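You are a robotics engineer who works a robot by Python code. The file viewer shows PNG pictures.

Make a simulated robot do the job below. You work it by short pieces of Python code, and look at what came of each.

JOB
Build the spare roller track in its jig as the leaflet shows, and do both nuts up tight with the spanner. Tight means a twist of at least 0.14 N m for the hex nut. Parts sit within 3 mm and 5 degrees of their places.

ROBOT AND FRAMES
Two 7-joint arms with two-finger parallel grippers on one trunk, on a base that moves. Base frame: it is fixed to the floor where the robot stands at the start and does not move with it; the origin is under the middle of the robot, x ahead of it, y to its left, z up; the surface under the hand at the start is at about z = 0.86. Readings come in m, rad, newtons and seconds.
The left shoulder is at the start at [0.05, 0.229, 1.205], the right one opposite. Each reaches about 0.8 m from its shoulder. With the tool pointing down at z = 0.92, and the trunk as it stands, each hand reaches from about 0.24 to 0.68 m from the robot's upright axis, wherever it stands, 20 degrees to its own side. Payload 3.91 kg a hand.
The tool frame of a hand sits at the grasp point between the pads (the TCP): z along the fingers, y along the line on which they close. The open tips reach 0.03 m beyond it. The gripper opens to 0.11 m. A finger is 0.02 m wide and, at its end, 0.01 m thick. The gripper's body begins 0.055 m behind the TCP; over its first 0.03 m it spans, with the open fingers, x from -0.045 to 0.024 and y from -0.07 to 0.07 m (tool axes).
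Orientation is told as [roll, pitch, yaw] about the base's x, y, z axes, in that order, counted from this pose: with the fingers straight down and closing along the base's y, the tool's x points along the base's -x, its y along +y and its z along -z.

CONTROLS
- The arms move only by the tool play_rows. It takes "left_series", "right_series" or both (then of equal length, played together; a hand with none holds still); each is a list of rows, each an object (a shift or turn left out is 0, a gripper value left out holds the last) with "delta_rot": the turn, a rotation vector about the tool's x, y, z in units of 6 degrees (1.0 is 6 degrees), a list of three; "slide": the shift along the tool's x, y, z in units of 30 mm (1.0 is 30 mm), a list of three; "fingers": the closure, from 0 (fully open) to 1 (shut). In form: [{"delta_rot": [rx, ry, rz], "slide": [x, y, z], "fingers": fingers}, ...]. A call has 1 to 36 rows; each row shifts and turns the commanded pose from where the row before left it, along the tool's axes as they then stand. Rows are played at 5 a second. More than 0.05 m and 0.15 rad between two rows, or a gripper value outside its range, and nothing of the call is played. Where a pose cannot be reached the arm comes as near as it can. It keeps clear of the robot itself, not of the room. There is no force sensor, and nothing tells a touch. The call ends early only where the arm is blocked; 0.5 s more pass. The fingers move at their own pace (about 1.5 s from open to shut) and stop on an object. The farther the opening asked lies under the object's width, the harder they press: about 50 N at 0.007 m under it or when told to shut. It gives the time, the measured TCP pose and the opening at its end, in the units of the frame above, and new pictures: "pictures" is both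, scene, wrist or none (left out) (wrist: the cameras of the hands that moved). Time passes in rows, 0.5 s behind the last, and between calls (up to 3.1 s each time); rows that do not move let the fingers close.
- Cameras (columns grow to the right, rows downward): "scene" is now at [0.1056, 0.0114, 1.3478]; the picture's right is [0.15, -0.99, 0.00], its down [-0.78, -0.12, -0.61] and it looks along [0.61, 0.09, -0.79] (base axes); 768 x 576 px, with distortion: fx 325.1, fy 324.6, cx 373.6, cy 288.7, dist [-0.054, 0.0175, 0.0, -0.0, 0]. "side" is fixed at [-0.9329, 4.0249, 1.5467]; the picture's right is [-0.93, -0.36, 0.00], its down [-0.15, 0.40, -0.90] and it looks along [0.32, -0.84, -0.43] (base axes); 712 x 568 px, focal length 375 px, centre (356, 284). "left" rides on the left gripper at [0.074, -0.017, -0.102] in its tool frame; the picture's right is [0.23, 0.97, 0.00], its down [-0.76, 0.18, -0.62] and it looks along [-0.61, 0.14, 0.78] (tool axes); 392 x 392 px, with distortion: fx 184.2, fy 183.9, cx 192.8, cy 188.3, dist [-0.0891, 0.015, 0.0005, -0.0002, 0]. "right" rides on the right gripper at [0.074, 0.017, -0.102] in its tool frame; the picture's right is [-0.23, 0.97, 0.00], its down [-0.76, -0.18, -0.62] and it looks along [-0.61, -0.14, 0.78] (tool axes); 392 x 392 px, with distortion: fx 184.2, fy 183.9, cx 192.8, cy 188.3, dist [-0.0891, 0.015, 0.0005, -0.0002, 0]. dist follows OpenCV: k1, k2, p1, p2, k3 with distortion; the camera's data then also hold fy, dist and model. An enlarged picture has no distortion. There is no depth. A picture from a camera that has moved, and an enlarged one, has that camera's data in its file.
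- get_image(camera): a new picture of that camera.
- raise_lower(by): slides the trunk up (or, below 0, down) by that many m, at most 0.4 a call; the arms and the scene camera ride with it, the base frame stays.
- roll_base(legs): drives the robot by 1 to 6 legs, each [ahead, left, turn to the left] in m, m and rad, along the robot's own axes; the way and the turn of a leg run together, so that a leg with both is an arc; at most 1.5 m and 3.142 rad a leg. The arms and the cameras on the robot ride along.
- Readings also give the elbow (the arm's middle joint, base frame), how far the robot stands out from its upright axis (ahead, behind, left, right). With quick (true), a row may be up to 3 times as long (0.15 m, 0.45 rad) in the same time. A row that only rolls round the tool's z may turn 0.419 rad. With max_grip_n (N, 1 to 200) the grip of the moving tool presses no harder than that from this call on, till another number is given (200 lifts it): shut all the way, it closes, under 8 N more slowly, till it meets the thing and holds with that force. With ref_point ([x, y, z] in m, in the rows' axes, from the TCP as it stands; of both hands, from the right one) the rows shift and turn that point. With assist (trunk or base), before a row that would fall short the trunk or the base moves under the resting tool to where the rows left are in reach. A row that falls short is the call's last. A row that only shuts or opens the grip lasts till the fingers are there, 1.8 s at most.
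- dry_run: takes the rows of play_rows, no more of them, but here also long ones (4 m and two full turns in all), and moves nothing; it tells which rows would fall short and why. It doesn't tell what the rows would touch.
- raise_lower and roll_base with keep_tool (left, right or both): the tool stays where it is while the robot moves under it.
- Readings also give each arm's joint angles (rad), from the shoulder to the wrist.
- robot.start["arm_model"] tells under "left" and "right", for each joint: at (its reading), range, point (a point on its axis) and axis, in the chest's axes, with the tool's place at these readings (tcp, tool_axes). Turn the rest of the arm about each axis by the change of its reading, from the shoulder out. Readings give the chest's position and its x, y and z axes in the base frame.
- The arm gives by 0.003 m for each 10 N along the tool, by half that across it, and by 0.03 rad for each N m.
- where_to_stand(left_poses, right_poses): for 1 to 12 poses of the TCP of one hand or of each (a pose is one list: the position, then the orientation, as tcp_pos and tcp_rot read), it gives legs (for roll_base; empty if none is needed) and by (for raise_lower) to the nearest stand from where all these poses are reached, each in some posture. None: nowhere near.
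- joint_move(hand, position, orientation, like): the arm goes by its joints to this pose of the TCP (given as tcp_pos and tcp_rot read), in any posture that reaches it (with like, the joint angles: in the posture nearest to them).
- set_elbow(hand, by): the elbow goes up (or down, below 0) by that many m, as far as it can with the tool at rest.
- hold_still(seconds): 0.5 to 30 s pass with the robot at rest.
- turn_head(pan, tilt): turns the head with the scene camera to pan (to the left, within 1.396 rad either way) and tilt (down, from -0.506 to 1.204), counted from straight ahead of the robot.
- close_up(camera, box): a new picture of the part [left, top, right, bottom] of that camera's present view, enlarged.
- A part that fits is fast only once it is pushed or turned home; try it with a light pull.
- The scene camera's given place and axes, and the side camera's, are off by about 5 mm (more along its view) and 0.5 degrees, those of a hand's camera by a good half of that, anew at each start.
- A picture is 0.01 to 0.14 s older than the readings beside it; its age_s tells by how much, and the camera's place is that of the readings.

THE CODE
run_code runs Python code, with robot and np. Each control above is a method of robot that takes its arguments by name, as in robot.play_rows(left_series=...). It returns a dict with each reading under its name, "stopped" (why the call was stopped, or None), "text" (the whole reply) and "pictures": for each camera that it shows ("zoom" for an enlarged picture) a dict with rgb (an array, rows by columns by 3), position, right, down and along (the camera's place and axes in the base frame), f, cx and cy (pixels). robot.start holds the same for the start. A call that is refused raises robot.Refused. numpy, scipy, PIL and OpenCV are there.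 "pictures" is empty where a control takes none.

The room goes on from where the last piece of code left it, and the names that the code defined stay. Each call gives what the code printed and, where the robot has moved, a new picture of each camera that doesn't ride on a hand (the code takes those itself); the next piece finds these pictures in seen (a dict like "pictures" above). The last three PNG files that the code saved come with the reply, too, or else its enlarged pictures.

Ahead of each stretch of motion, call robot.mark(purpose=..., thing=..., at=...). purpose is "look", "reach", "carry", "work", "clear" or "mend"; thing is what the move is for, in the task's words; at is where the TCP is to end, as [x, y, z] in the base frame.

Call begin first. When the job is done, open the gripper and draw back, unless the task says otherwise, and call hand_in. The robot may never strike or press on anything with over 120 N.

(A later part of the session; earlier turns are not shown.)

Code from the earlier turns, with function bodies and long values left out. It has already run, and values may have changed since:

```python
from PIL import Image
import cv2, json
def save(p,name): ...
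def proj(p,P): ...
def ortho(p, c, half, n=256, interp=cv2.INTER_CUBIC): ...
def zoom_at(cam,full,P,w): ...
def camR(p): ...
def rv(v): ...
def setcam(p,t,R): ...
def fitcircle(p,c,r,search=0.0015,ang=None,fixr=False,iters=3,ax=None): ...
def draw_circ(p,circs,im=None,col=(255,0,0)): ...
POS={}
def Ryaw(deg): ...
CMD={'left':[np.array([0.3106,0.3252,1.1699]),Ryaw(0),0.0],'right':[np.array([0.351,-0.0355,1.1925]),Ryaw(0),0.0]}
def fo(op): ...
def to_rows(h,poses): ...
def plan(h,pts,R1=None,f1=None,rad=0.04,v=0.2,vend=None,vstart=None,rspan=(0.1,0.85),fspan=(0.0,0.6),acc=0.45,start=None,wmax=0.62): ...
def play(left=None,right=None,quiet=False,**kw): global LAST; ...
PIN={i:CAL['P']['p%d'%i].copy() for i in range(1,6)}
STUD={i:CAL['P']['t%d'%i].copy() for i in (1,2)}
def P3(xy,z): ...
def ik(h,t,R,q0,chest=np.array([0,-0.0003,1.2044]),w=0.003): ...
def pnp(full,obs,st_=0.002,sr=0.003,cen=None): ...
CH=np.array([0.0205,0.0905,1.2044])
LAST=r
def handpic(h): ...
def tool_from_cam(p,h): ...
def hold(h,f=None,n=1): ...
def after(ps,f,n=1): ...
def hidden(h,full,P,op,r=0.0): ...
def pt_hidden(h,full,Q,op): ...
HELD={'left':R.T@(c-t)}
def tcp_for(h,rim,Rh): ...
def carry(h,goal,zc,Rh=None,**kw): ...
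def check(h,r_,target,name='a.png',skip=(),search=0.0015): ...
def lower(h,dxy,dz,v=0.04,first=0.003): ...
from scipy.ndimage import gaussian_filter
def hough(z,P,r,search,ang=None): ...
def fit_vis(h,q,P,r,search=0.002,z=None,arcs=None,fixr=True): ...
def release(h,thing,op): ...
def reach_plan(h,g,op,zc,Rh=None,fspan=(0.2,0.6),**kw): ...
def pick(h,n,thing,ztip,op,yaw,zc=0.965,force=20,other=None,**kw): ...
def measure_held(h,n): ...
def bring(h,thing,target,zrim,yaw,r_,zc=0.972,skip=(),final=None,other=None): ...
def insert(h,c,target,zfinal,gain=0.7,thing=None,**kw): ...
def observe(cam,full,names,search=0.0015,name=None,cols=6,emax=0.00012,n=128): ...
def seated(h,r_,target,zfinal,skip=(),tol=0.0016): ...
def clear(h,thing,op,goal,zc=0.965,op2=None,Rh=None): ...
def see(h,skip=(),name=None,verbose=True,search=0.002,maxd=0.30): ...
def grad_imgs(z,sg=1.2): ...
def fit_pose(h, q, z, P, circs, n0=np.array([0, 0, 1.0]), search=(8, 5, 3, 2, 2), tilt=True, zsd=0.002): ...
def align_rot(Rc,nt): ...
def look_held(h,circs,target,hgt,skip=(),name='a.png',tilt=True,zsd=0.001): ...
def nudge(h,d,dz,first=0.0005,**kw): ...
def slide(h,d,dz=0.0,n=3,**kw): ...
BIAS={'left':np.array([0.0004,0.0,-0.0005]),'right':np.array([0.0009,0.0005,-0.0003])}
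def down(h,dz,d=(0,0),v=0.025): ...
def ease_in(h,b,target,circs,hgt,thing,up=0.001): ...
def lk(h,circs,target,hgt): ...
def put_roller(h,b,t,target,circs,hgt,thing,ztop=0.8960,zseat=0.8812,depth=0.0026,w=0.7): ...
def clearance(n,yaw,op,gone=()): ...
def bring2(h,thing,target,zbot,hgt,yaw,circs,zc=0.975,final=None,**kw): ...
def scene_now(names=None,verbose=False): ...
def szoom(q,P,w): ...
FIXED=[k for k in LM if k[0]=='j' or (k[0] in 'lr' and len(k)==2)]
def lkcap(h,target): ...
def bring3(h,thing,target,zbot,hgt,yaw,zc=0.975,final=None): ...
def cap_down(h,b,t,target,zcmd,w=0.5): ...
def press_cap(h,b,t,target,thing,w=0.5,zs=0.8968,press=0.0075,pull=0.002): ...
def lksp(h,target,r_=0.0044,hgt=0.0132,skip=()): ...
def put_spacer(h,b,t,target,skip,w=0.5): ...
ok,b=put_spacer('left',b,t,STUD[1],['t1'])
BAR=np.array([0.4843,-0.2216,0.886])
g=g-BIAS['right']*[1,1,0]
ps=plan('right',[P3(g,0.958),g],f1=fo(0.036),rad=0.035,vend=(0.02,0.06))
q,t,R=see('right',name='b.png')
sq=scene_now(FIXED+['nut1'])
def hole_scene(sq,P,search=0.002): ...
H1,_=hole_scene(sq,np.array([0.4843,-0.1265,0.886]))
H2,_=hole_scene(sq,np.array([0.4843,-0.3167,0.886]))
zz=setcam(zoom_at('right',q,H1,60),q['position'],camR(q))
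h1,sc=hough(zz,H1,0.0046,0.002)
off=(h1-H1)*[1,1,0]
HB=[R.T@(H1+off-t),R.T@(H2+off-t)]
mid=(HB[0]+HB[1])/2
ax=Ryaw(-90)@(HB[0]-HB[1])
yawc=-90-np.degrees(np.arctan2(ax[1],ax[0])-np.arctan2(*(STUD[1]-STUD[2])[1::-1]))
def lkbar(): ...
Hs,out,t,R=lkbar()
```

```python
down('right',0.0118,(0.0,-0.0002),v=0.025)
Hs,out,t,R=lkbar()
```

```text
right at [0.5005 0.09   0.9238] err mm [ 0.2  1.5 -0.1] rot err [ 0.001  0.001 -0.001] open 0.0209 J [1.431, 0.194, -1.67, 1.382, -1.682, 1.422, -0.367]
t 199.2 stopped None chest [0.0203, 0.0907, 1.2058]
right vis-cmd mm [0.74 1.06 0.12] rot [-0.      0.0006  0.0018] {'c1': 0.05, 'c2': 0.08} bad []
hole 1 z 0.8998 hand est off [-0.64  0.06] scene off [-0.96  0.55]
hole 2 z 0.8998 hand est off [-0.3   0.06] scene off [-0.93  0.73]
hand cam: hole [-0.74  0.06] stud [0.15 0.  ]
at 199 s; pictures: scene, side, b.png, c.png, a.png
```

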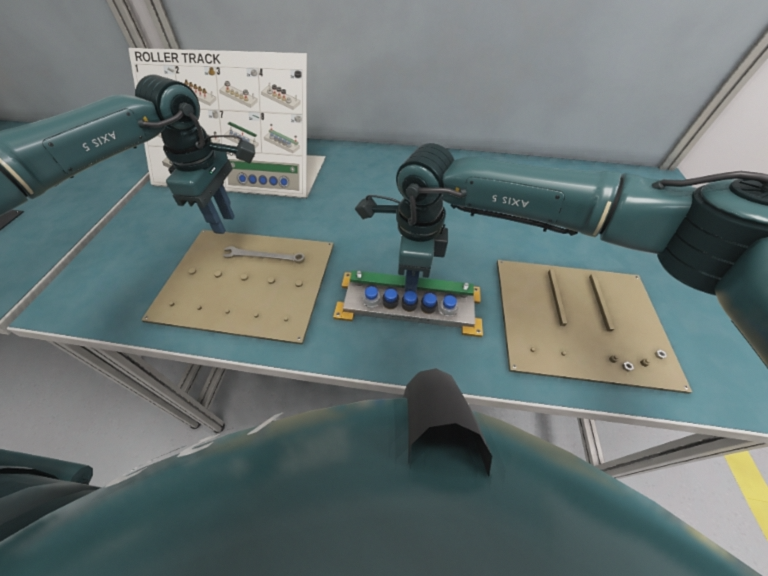

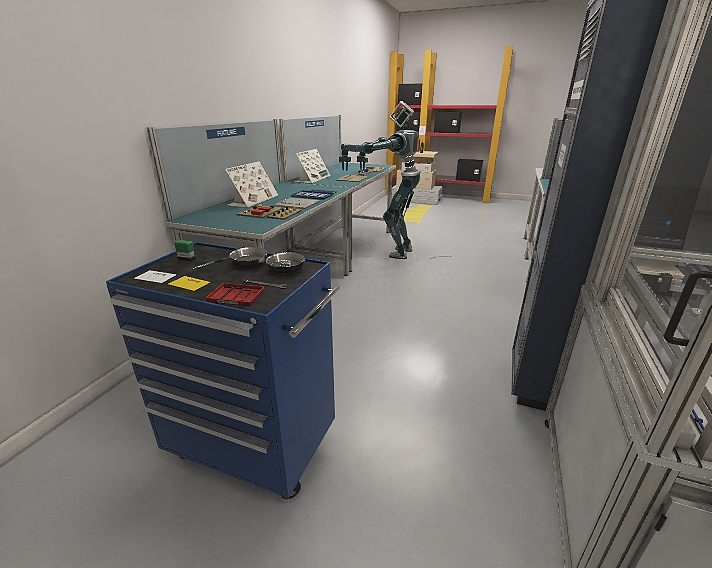

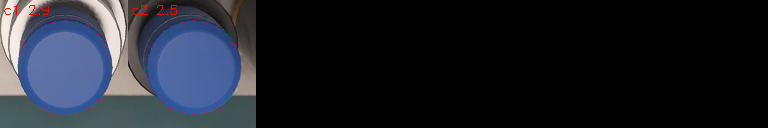

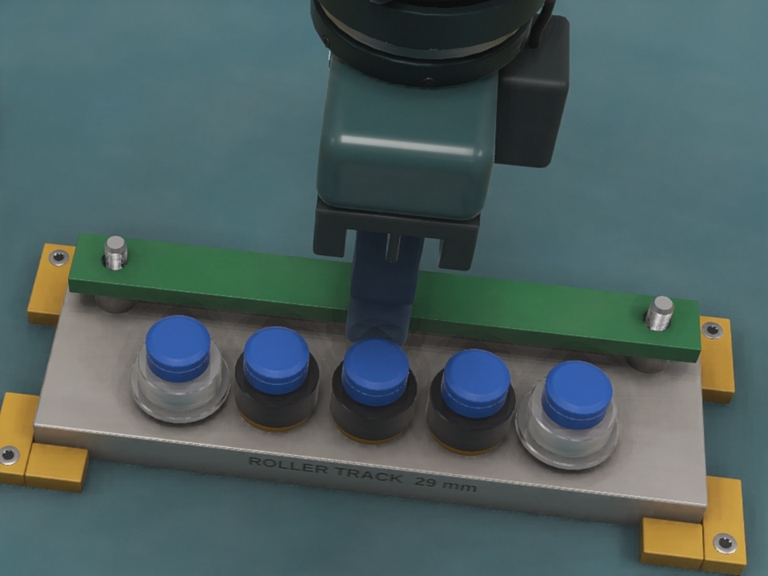

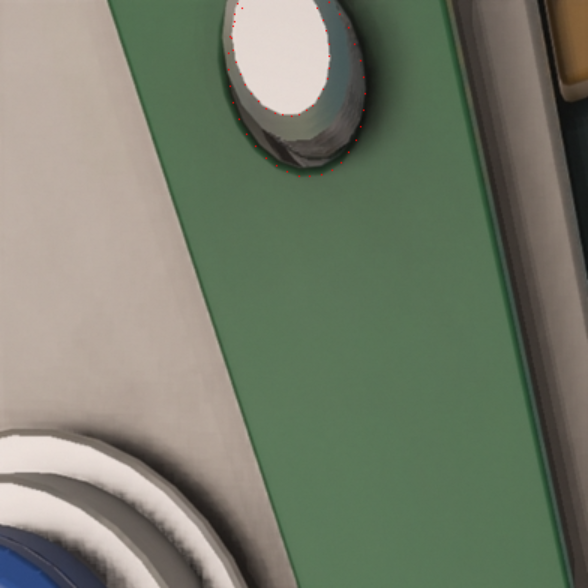

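```python
robot.mark(purpose='clear',thing='green bar',at=(CMD['right'][0]+[0.0008,0,0]).round(4).tolist())
t0,R0_,_=CMD['right']
play(right=[(t0,R0_,fo(0.0255)),(t0+[0.0008,0,0],R0_,fo(0.0255))])
POS['nut2']=POS['nut2']-BIAS['right'][:2]*0.8
pick('right','nut2','hex nut 1',0.0022,0.025,-60,zc=0.98,force=10,fspan=(0.3,0.6),rspan=(0.2,0.8))
sq=scene_now(FIXED); save(szoom(sq,P3(PIN[3],0.895),140),'a.png')
```

```text
right at [0.5018 0.0905 0.9245] err mm [0.7 2.  0.6] rot err [ 0.001  0.001 -0.001] open 0.0261 J [1.431, 0.194, -1.67, 1.379, -1.682, 1.422, -0.37]
t 200.1 stopped None chest [0.0202, 0.0907, 1.2058]
right at [ 0.4263 -0.3326  0.9003] err mm [-1.9  2.4  0.1] rot err [ 0.002 -0.002 -0.001] open 0.0126 J [1.326, 1.33, -1.66, 1.745, -1.688, 1.257, -1.656]
t 205.0 stopped None chest [0.0203, 0.0896, 1.2077]
right vis-cmd mm [0.   0.69 0.09] rot [ 0.0038 -0.0018 -0.0025] {'nut1': 0.06} bad []
nut2 in tool mm [-0.93 -0.21 26.49] moved on tray [-0.62 -0.76 -0.  ] fit 0.07 63
at 205 s; pictures: scene, side, c.png, a.png
```

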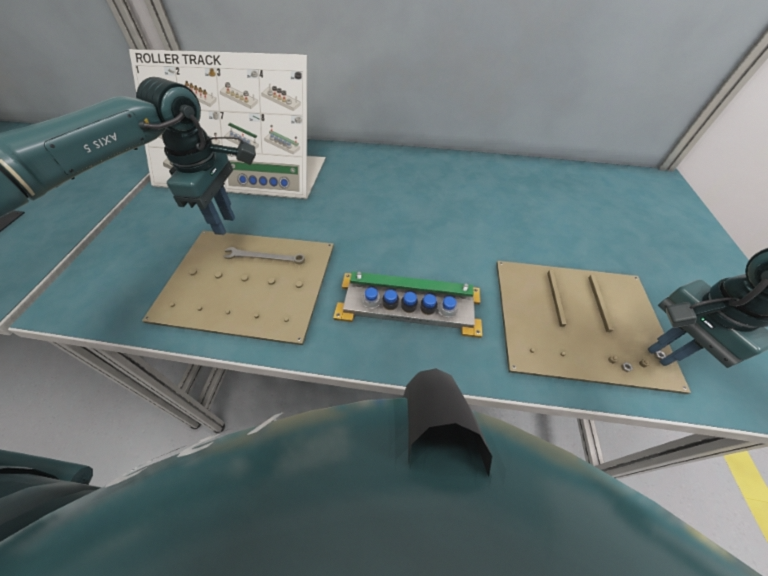

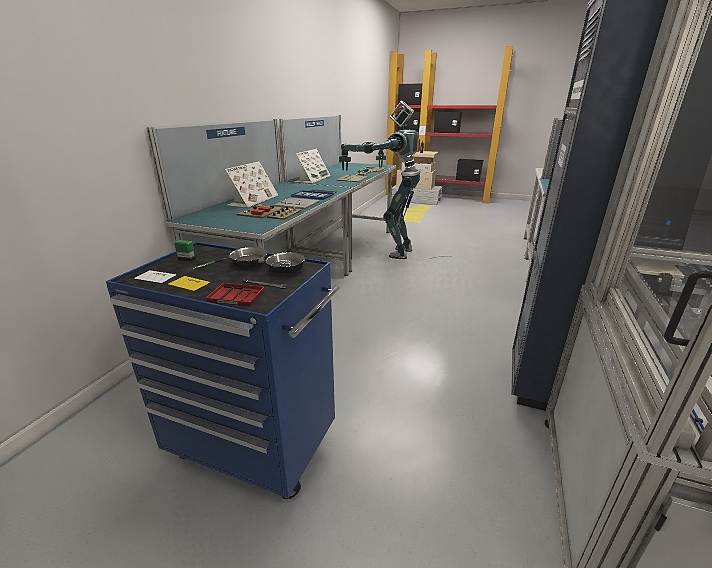

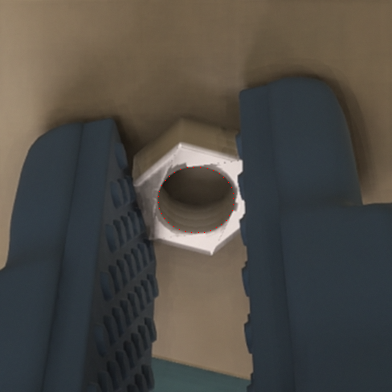

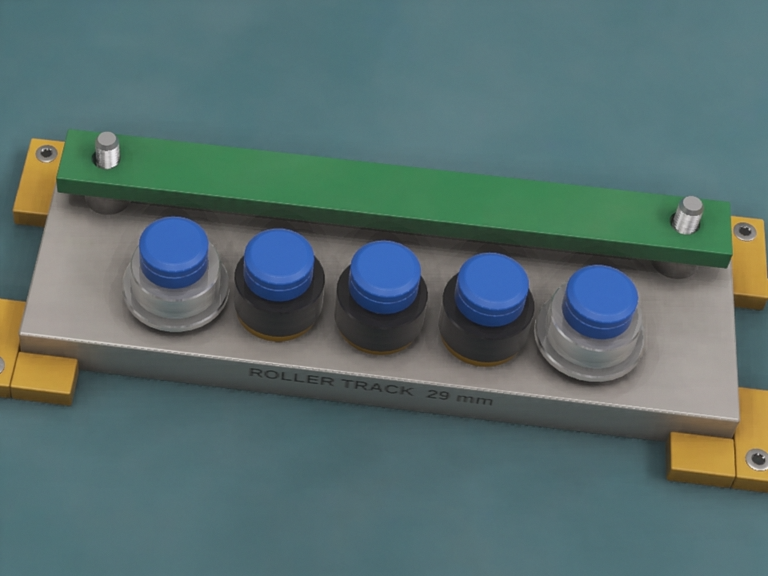

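```python
o=observe('scene',sq,['t1','t2','c1','c2','c3','c4','c5']); print({k:(v[1][:2]*1000).round(2).tolist() for k,v in o.items()})
for sl in ([0,0,0],[0,0.01,0.003]):
    try: print(robot.dry_run(right_series=[{'delta_rot':[0,0,3.9],'slide':sl}]*2)['text'])
    except Exception as ex: print('refused',ex)
for yaw in (30,-270):
    print(ik('right',P3(STUD[2],0.94),Ryaw(yaw),[1.42,0.45,-1.65,1.55,-1.68,1.45,-2.5 if yaw>0 else 2.6],CH)[0].round(2))
```

```text
{'t1': [-0.69, -0.14], 't2': [-0.6, -0.09], 'c1': [-0.11, -0.05], 'c2': [-0.2, -0.01], 'c3': [-0.21, -0.19], 'c4': [-0.25, -0.16], 'c5': [-0.09, -0.19]}
every row is in reach
every row is in reach
[ 1.55  0.47 -1.77  1.58 -1.6   1.36 -2.55]
[ 1.53  0.47 -1.74  1.58 -1.61  1.38  2.69]
at 205 s; pictures: scene, side, 879_zoom.png, 880_zoom.png, 881_zoom.png
```

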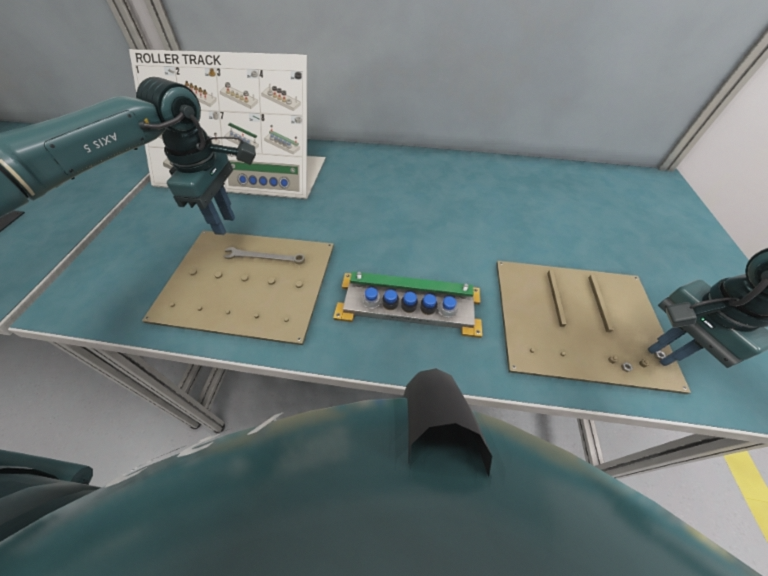

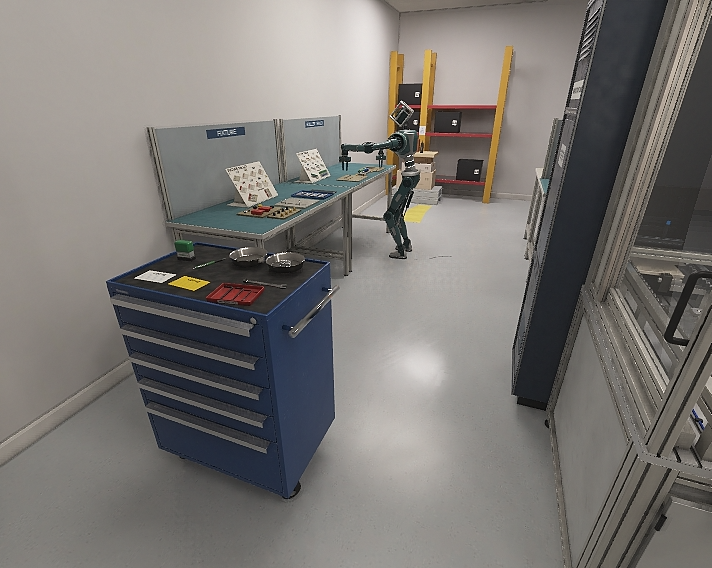

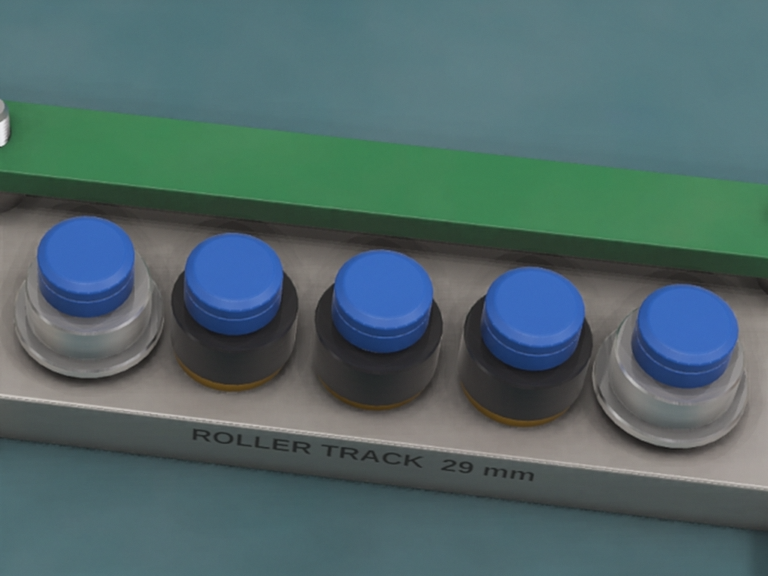

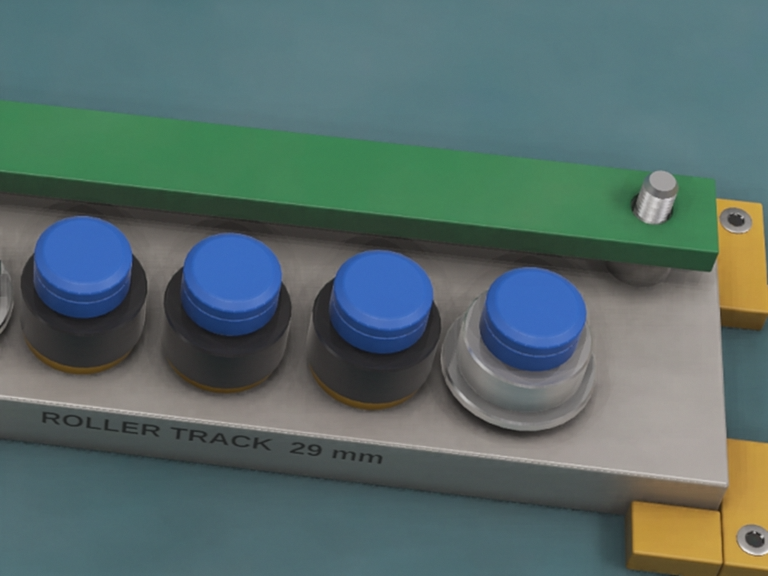

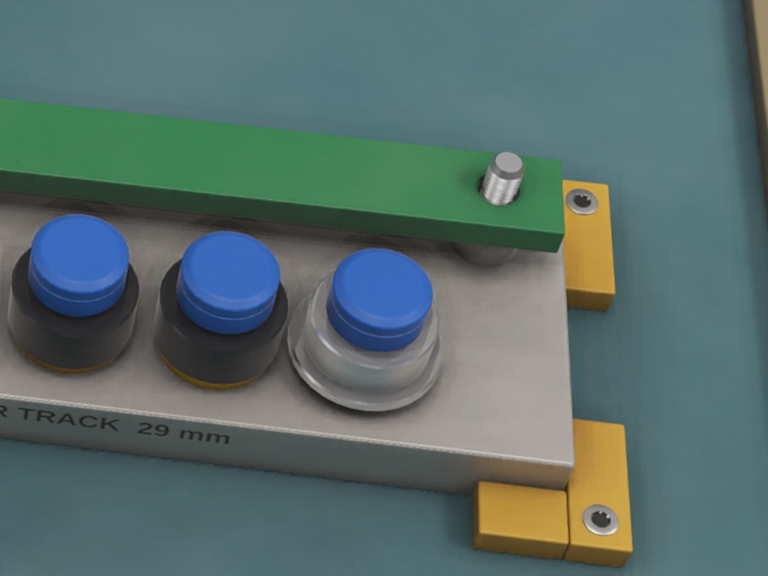

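```python
bring3('right','hex nut 1 onto the right stud',STUD[2],0.9118,0.0058,30,final=0.9075,zc=0.975)
b,t,R=lksp('right',STUD[2],r_=0.0043,hgt=0.0058,skip=['t2'])
sq=scene_now(FIXED); save(szoom(sq,STUD[2],100),'c.png')
```

```text
right at [ 0.5016 -0.0064  0.945 ] err mm [2.1 1.2 0.6] rot err [ 0.003  0.001 -0.006] open 0.0125 J [1.466, 0.48, -1.663, 1.587, -1.665, 1.431, -2.543]
t 209.3 stopped None chest [0.0211, 0.0897, 1.2091]
right vis-cmd mm [1.78 0.57 0.68] rot [ 0.0013  0.0012 -0.0061] {'j2': 0.09, 'j3': 0.23, 'c1': 0.12, 'c2': 0.03, 'c3': 0.12, 'c4': 0.19, 'c5': 0.14} bad []
bottom z 0.9128 off [ 0.54 -0.2 ] moved in hand [-0.01 -0.06  0.  ]
at 209 s; pictures: scene, side, b.png, a.png, c.png
```

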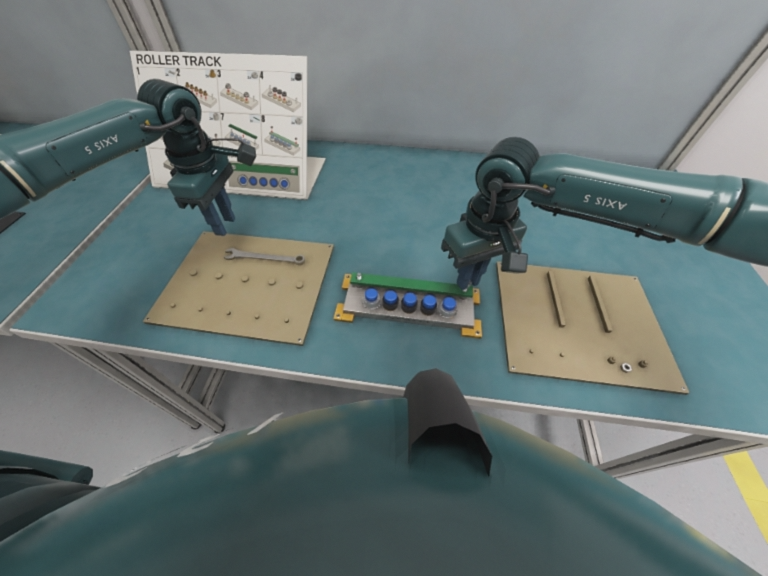

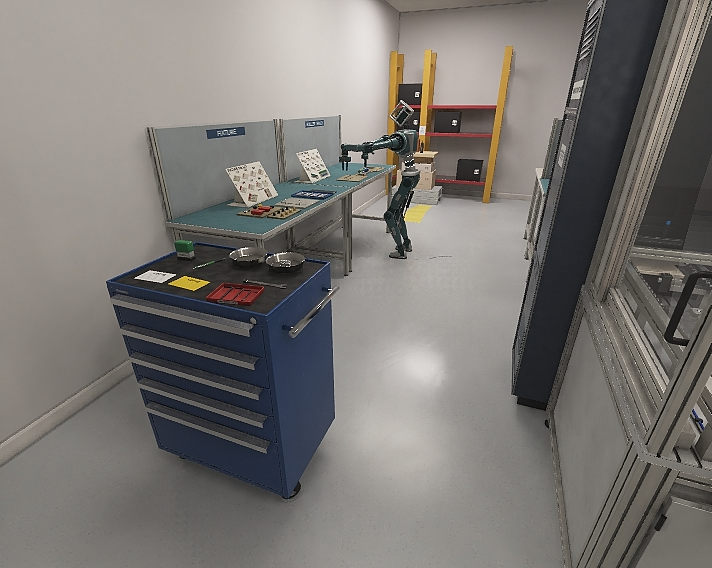

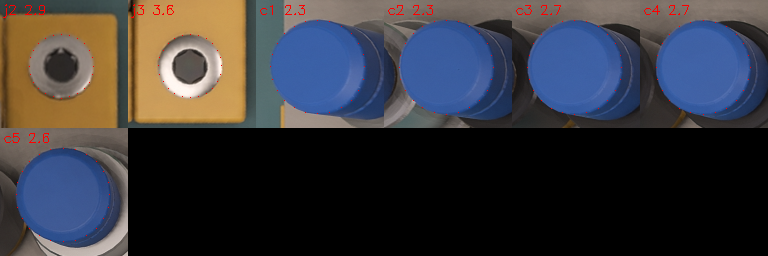

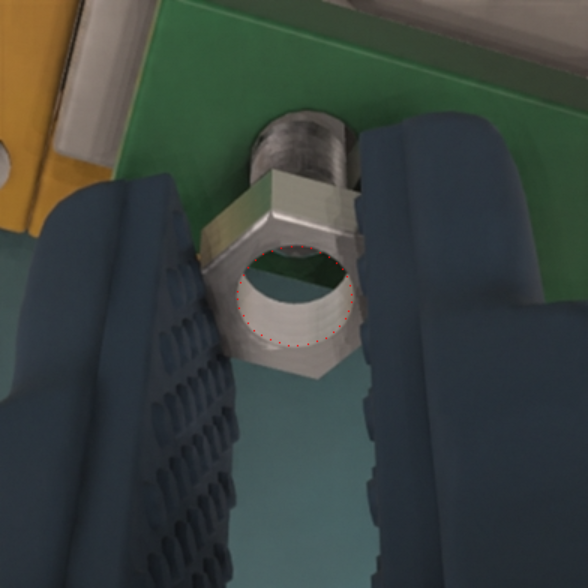

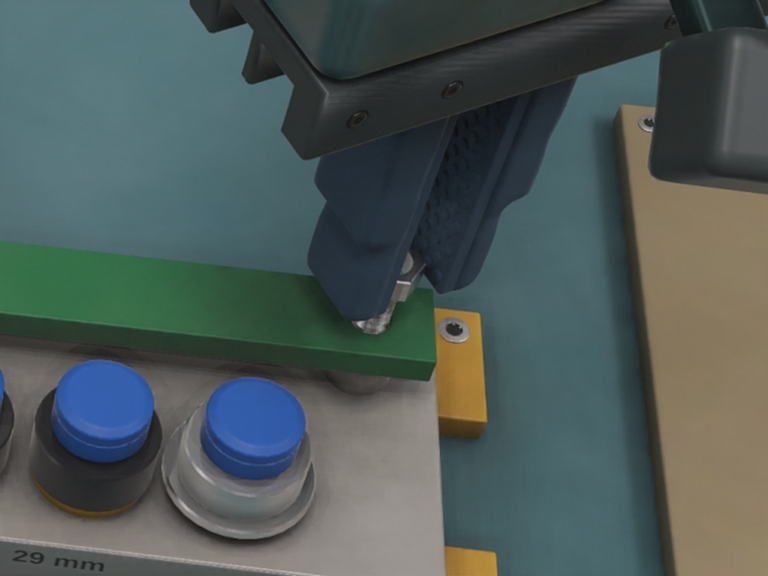

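```python
err=(t-CMD['right'][0])[:2]; pred=0.5*err+0.5*BIAS['right'][:2]
down('right',b[2]-0.9055,(STUD[2]-b)[:2]+err-pred,v=0.012)
b,t,R=lksp('right',STUD[2],r_=0.0043,hgt=0.0058,skip=['t2'])
```

```text
right at [ 0.4992 -0.006   0.9378] err mm [-0.   1.5  0.7] rot err [ 0.004 -0.    -0.006] open 0.0125 J [1.454, 0.48, -1.67, 1.587, -1.677, 1.417, -2.541]
t 210.4 stopped None chest [0.021, 0.0897, 1.2092]
right vis-cmd mm [1.29 0.55 0.62] rot [ 0.0019 -0.     -0.0057] {'j2': 0.12, 'j3': 0.27, 'c1': 0.1, 'c2': 0.02, 'c3': 0.16, 'c4': 0.15, 'c5': 0.13} bad []
bottom z 0.9054 off [-0.16 -0.12] moved in hand [ 0.09 -0.04  0.  ]
at 210 s; pictures: scene, side, b.png, a.png
```

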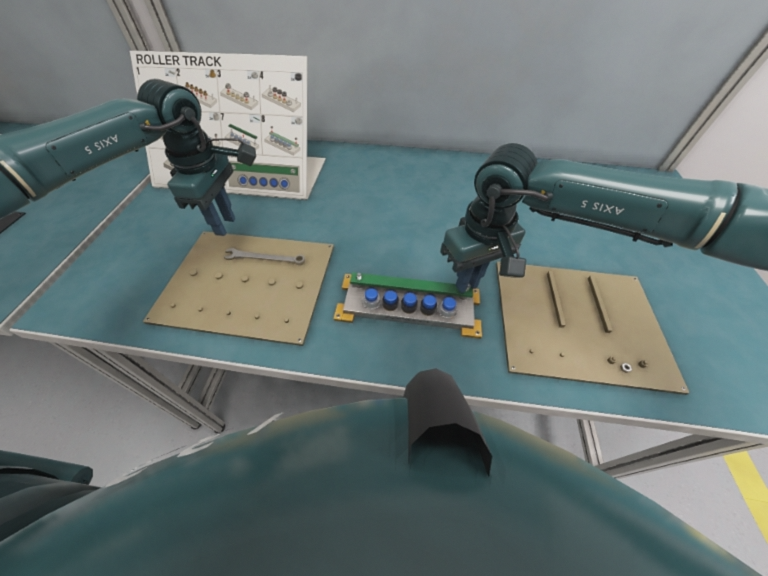

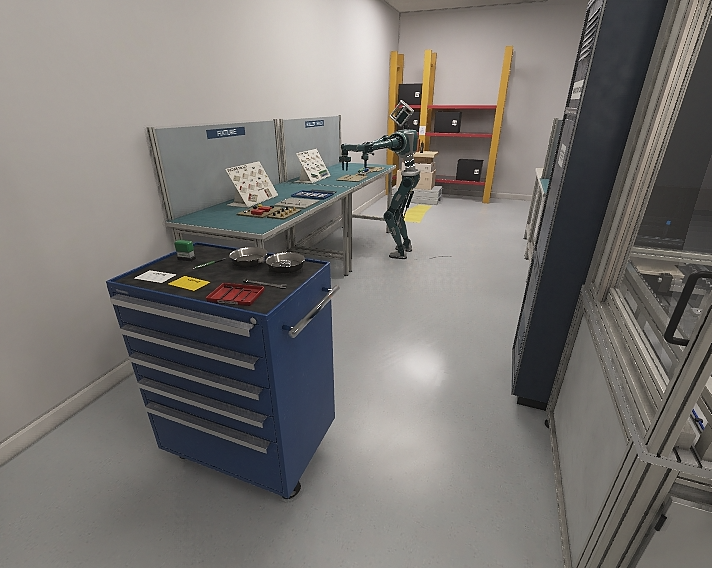

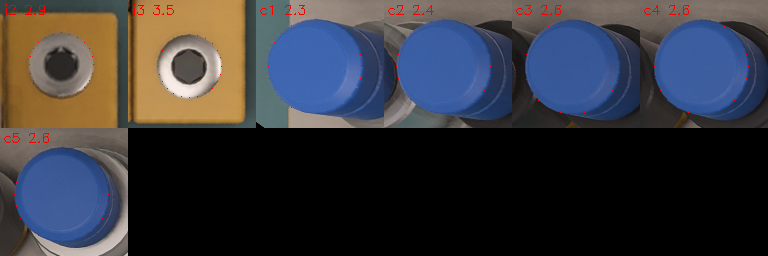

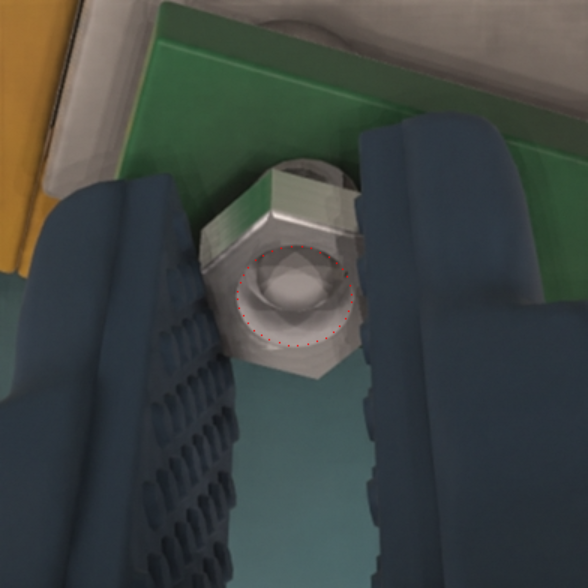

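```python
down('right',0.003,(0,0),v=0.012)
b,t,R=lksp('right',STUD[2],r_=0.0043,hgt=0.0058,skip=['t2'])
```

```text
right at [ 0.4994 -0.0063  0.9356] err mm [0.2 1.2 1.5] rot err [ 0.004 -0.002 -0.004] open 0.0125 J [1.45, 0.478, -1.672, 1.583, -1.681, 1.412, -2.541]
t 211.0 stopped None chest [0.021, 0.0898, 1.2092]
right vis-cmd mm [1.74 0.63 1.62] rot [ 0.0019 -0.0013 -0.0066] {'j2': 0.12, 'j3': 0.23, 'c2': 0.06, 'c3': 0.13, 'c4': 0.15, 'c5': 0.1} bad []
bottom z 0.9034 off [ 0.33 -0.03] moved in hand [ 0.06 -0.13  0.  ]
at 211 s; pictures: scene, side, b.png, a.png
```

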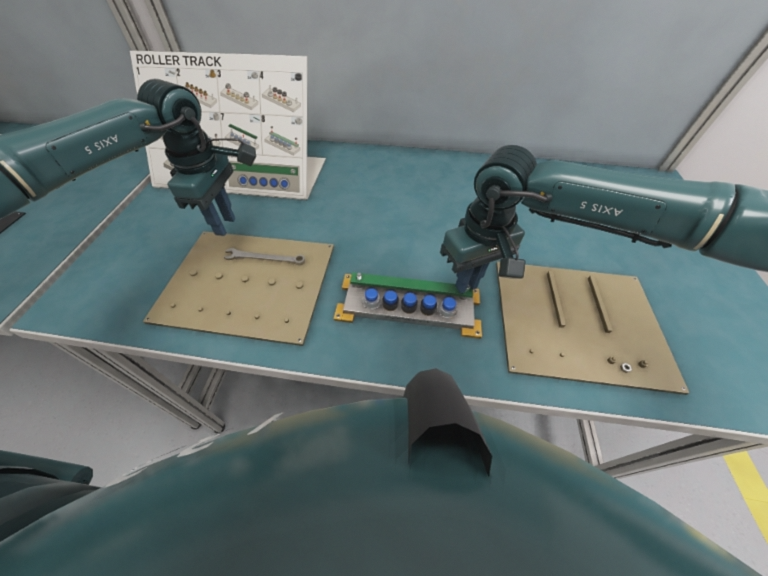

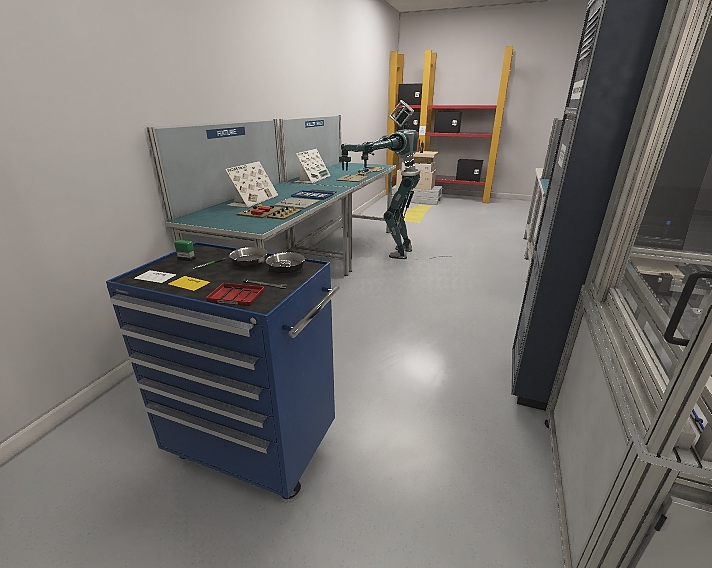

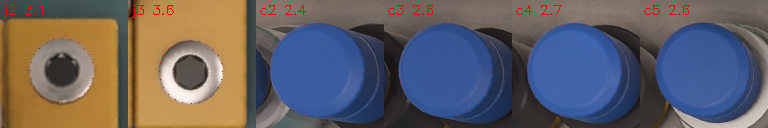

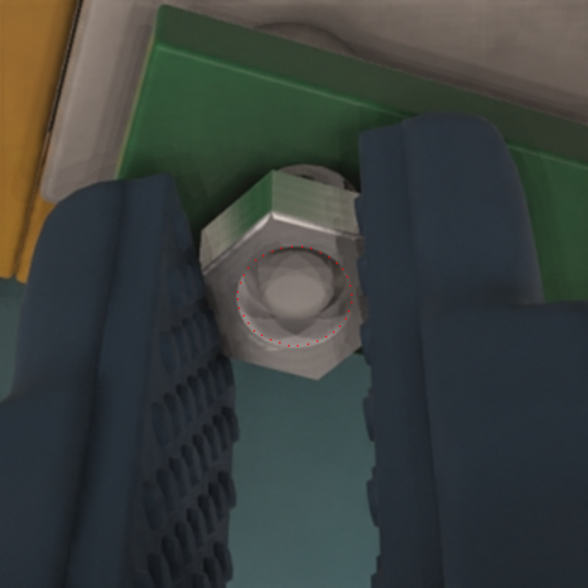

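```python
def spin_poses(h,deg,dz,f=None,C=None,hold_xy=None,start=None,dC=(0,0)):
    t0,R0_,f0=CMD[h] if start is None else start; f=f0 if f is None else f
    hx=np.r_[HELD[h][:2],0] if hold_xy is None else np.r_[hold_xy,0]
    C=t0+R0_@hx; a=np.radians(abs(deg))
    n=max(2,int(np.ceil((a-1.1)/0.415))+4) if a>1.1 else max(2,int(np.ceil(a/0.2)))
    w=np.ones(n)
    if a>1.1: w[[0,-1]]=0.48; w[[1,-2]]=0.845
    u=np.cumsum(w)/w.sum(); out=[]
    for x in u:
        Rk=rv([0,0,np.radians(deg)*x])@R0_
        out.append((C+np.array([dC[0]*x,dC[1]*x,-dz*x])-Rk@hx,Rk,f))
    return out
robot.mark(purpose='work',thing='run hex nut 1 down the right stud',at=(CMD['right'][0]-[0,0,0.0013]).round(4).tolist())
ps=spin_poses('right',-300,0.0013,dC=(0.0003,0))
print(len(ps),max(abs(r_['delta_rot'][2]) for r_ in to_rows('right',ps))*np.radians(6))
try: play(right=ps,max_grip_n=6)
except robot.Refused as ex: print('refused',ex)
b,t,R=lksp('right',STUD[2],r_=0.0043,hgt=0.0058,skip=['t2'])
sq=scene_now(FIXED); save(szoom(sq,STUD[2],100),'c.png')
```

```text
14 0.4139120755717781
right at [ 0.5012 -0.0055  0.9352] err mm [1.  2.6 2.4] rot err [ 0.    -0.004  0.004] open 0.0128 J [1.244, 0.471, -1.395, 1.581, -1.864, 1.595, 2.648]
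t 214.3 stopped None chest [0.0209, 0.09, 1.2095]
right vis-cmd mm [0.85 1.02 1.61] rot [ 0.001  -0.0043  0.0028] {'j2': 0.09, 'j3': 0.13} bad ['c5']
bottom z 0.9021 off [-0.17  0.34] moved in hand [0.18 0.42 0.  ]
at 214 s; pictures: scene, side, b.png, a.png, c.png
```

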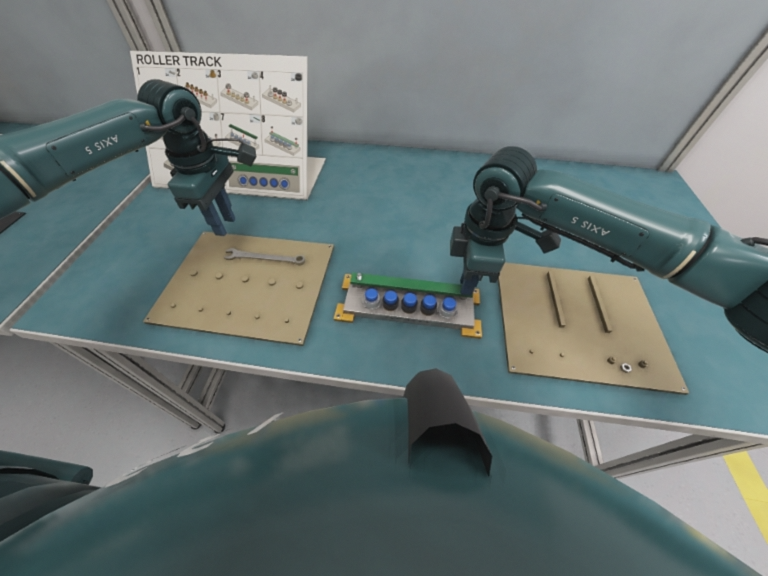

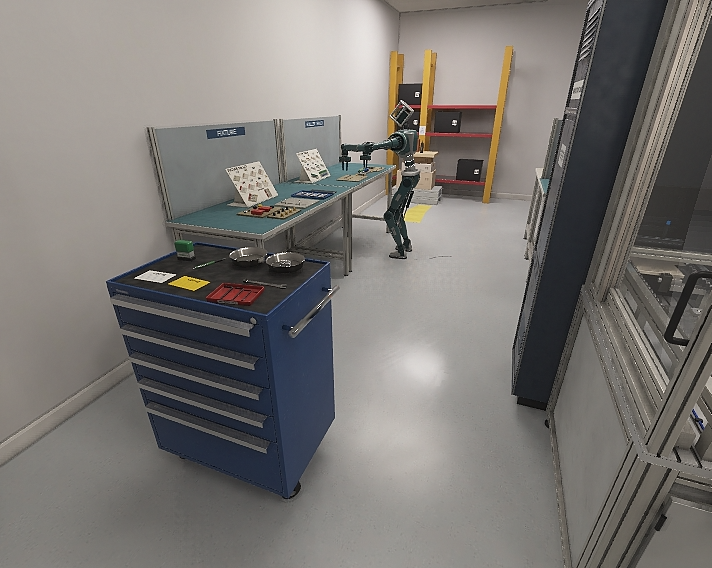

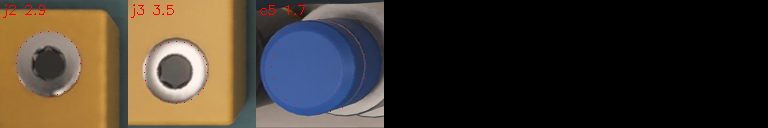

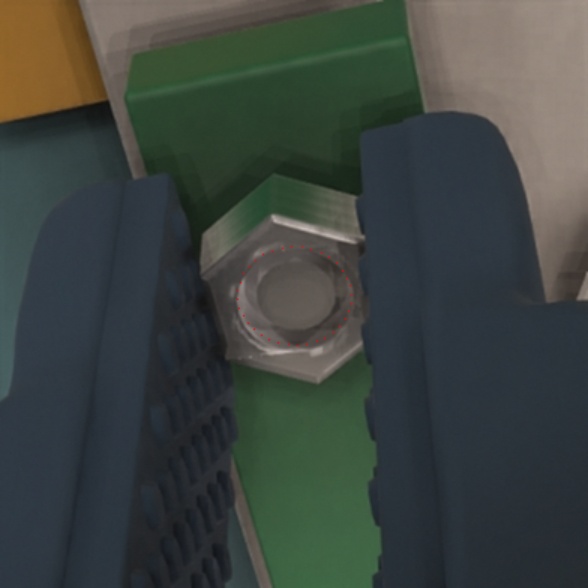

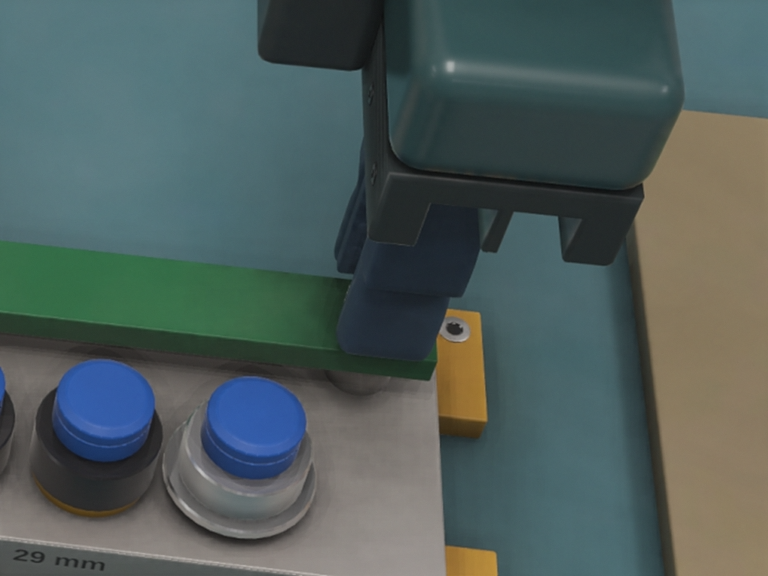

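```python
def hexfit(z,P,th0=None,af=0.0128,search=0.001,vis=None):
    P=np.array(P,float); s=0.00005; half=af*0.6+search+0.001; n=int(2*half/s)
    im=ortho(z,P,half,n,cv2.INTER_LINEAR).astype(np.float32); s=2*half/n
    sg=max(1.5,0.7*np.linalg.norm(P-z['position'])/z['f']/s)
    gi=gaussian_filter(im,(sg,sg,0),order=(1,0,0)); gj=gaussian_filter(im,(sg,sg,0),order=(0,1,0))
    m=int(search/s); di,dj=np.meshgrid(np.arange(-m,m+1),np.arange(-m,m+1),indexing='ij'); best=(-1,)
    for th in (np.arange(0,60,1.0) if th0 is None else th0+np.arange(-8,8.1,0.5)):
        acc=np.zeros(di.shape); cnt=0
        for k in range(6):
            a=np.radians(th+60*k); u=np.array([np.cos(a),np.sin(a)]); v=np.array([-u[1],u[0]])
            G=np.sqrt(np.linalg.norm(-gi*u[0]-gj*u[1],axis=-1))
            for l in np.linspace(-0.003,0.003,9):
                p=u*af/2+v*l
                if vis is not None and not vis(P+np.r_[p*1.05,0]): continue
                acc+=G[np.round((n-1)/2-p[0]/s+di).astype(int),np.round((n-1)/2-p[1]/s+dj).astype(int)]; cnt+=1
        acc/=max(cnt,1); k=np.unravel_index(acc.argmax(),acc.shape)
        if acc.max()>best[0]: best=(acc.max(),th,P+np.array([-(k[0]-m)*s,-(k[1]-m)*s,0]))
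    return best[2],best[1],best[0]
def draw_hex(z,c,th,af=0.0128,im=None,k=2):
    im=cv2.resize(z['rgb'],None,fx=k,fy=k,interpolation=cv2.INTER_CUBIC) if im is None else im
    for j in range(6):
        a=np.radians(th+30+60*j); u,v=proj(z,c+af/np.sqrt(3)*np.array([np.cos(a),np.sin(a),0]))[0]*k+(k-1)/2
        cv2.circle(im,(int(round(u)),int(round(v))),2,(255,0,0),-1)
    return im
def nut_look(h,i,zg,th0=None,name='a.png'):
    q,t,R=see(h,skip=['t%d'%i]); z=setcam(zoom_at(h,q,STUD[i],56),q['position'],camR(q))
    s,sc=hough(z,STUD[i],0.003,0.0007); s,rr,e_=fitcircle(z,s,0.003,search=0.00025,iters=1,fixr=True)
    c,th,sc2=hexfit(z,P3(s,zg),th0,search=0.0008)
    o=q['position']; d=(c-o); hd=d[:2]/np.linalg.norm(d[:2])
    k=((s-o)[:2]@hd)/(d[:2]@hd); zt=o[2]+k*d[2]; lat=(c-s)[:2]@np.array([-hd[1],hd[0]])
    print('stud seen',((s-STUD[i])[:2]*1000).round(2),'nut top z',round(zt,5),'lat',round(lat*1000,2),'flat normal deg',th,'score',round(sc,2),round(sc2,2))
    im=draw_hex(z,c,th)
    for a in np.linspace(0,6.283,24,endpoint=False):
        u,v=proj(z,s+0.003*np.array([np.cos(a),np.sin(a),0]))[0]*2+0.5; cv2.circle(im,(int(round(u)),int(round(v))),1,(0,0,255),-1)
    Image.fromarray(im).save(name)
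    return zt,th,t,R
def wind_back(h,i,ztcp,deg=300,bias=(0.0012,0.0007)):
    t0,R0_,_=CMD[h]; goal=np.r_[STUD[i][:2]-np.array(bias),ztcp]; f=fo(0.023)
    robot.mark(purpose='work',thing='wind the wrist back for the next turn of the hex nut',at=goal.round(4).tolist())
    ps=hold(h,f)+spin_poses(h,deg,t0[2]-ztcp,f=f,hold_xy=(0,0),dC=(goal-t0)[:2])
    return play(**{h:ps})
wind_back('right',2,0.9337)
zt,th,t,R=nut_look('right',2,0.9083)
```

```text
right at [ 0.501  -0.0048  0.9347] err mm [0.6 2.4 1. ] rot err [0.004 0.    0.006] open 0.0229 J [1.435, 0.476, -1.662, 1.574, -1.691, 1.415, -2.559]
t 218.0 stopped None chest [0.0212, 0.0898, 1.213]
right vis-cmd mm [1.49 0.22 0.58] rot [0.0046 0.0006 0.003 ] {'j3': 0.21, 'c2': 0.15, 'c3': 0.08, 'c4': 0.14, 'c5': 0.13} bad []
stud seen [-0.45 -0.36] nut top z 0.9098 lat 0.3 flat normal deg 1.0 score 3.47 3.49
at 218 s; pictures: scene, side, a.png
```

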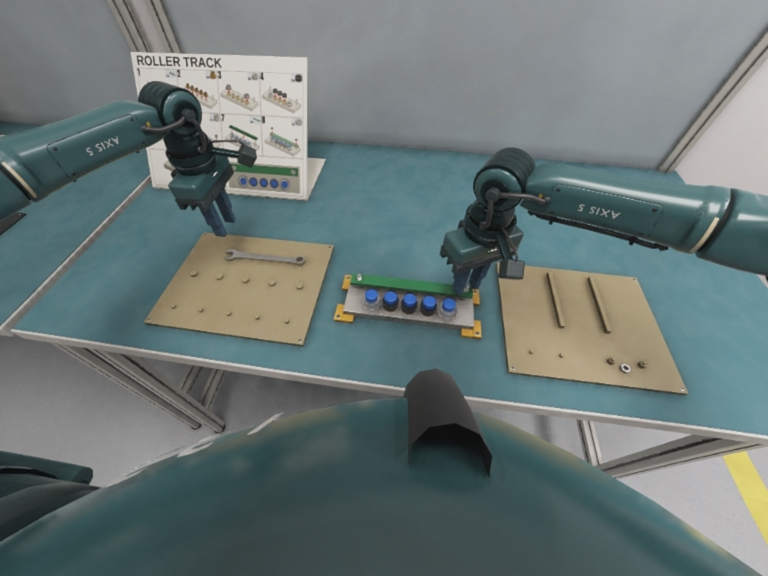

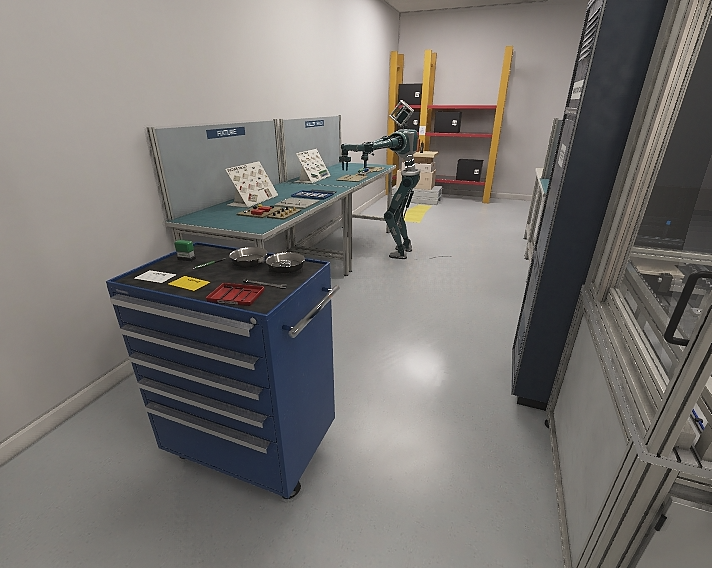

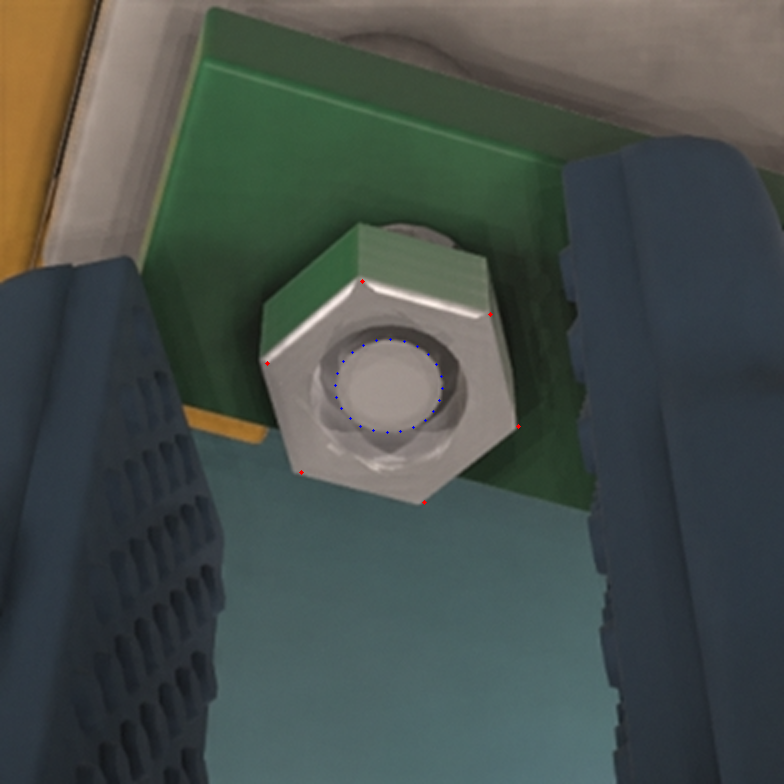

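```python
def stroke(h,i,thing,deg=300,dz=0.0011,force=3):
    robot.mark(purpose='work',thing=thing,at=(CMD[h][0]-[0,0,dz]).round(4).tolist())
    ps=hold(h,1.0)+spin_poses(h,-deg,dz,f=1.0,hold_xy=(0,0))
    return play(**{h:ps},max_grip_n=force)
def nut_look(h,i,zg,th0=None,name='a.png'):
    q,t,R=see(h,skip=['t%d'%i]); z=setcam(zoom_at(h,q,STUD[i],56),q['position'],camR(q)); op=LAST[h+'_opening']
    s,sc=hough(z,STUD[i],0.003,0.0007); s,rr,e_=fitcircle(z,s,0.003,search=0.00025,iters=1,fixr=True)
    c,th,sc2=hexfit(z,P3(s,zg),th0,af=0.013,search=0.0008)
    o=q['position']; d=(c-o); hd=d[:2]/np.linalg.norm(d[:2])
    k=((s-o)[:2]@hd)/(d[:2]@hd); zt=o[2]+k*d[2]; lat=(c-s)[:2]@np.array([-hd[1],hd[0]])
    print('stud seen',((s-STUD[i])[:2]*1000).round(2),'nut top z',round(zt,5),'lat',round(lat*1000,2),'flat normal deg',th,'score',round(sc,2),round(sc2,2),'tcp z',t[2].round(4))
    im=draw_hex(z,c,th,af=0.013)
    for a in np.linspace(0,6.283,24,endpoint=False):
        u,v=proj(z,s+0.003*np.array([np.cos(a),np.sin(a),0]))[0]*2+0.5; cv2.circle(im,(int(round(u)),int(round(v))),1,(0,0,255),-1)
    Image.fromarray(im).save(name)
    return zt,th,t,R
nut_look('right',2,0.9088,name='b.png')
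stroke('right',2,'run hex nut 1 down the right stud')
zt,th,t,R=nut_look('right',2,0.9078)
```

```text
right vis-cmd mm [1.49 0.23 0.58] rot [0.0046 0.0007 0.003 ] {'j3': 0.21, 'c2': 0.15, 'c3': 0.08, 'c4': 0.13, 'c5': 0.14} bad []
stud seen [-0.44 -0.35] nut top z 0.90979 lat 0.03 flat normal deg 0.0 score 3.36 4.38 tcp z 0.9343
right at [ 0.5016 -0.0059  0.9334] err mm [1.2 1.3 0.8] rot err [ 0.004 -0.001 -0.002] open 0.0129 J [1.253, 0.471, -1.412, 1.576, -1.854, 1.578, 2.655]
t 222.2 stopped None chest [0.0208, 0.0899, 1.2111]
right vis-cmd mm [1.03 0.8  0.62] rot [ 0.004  -0.0024 -0.002 ] {'j2': 0.14, 'j3': 0.22, 'c5': 0.02} bad []
stud seen [-0.14 -0.32] nut top z 0.90862 lat -0.09 flat normal deg 0.0 score 2.47 2.24 tcp z 0.9332
at 222 s; pictures: scene, side, b.png, a.png
```

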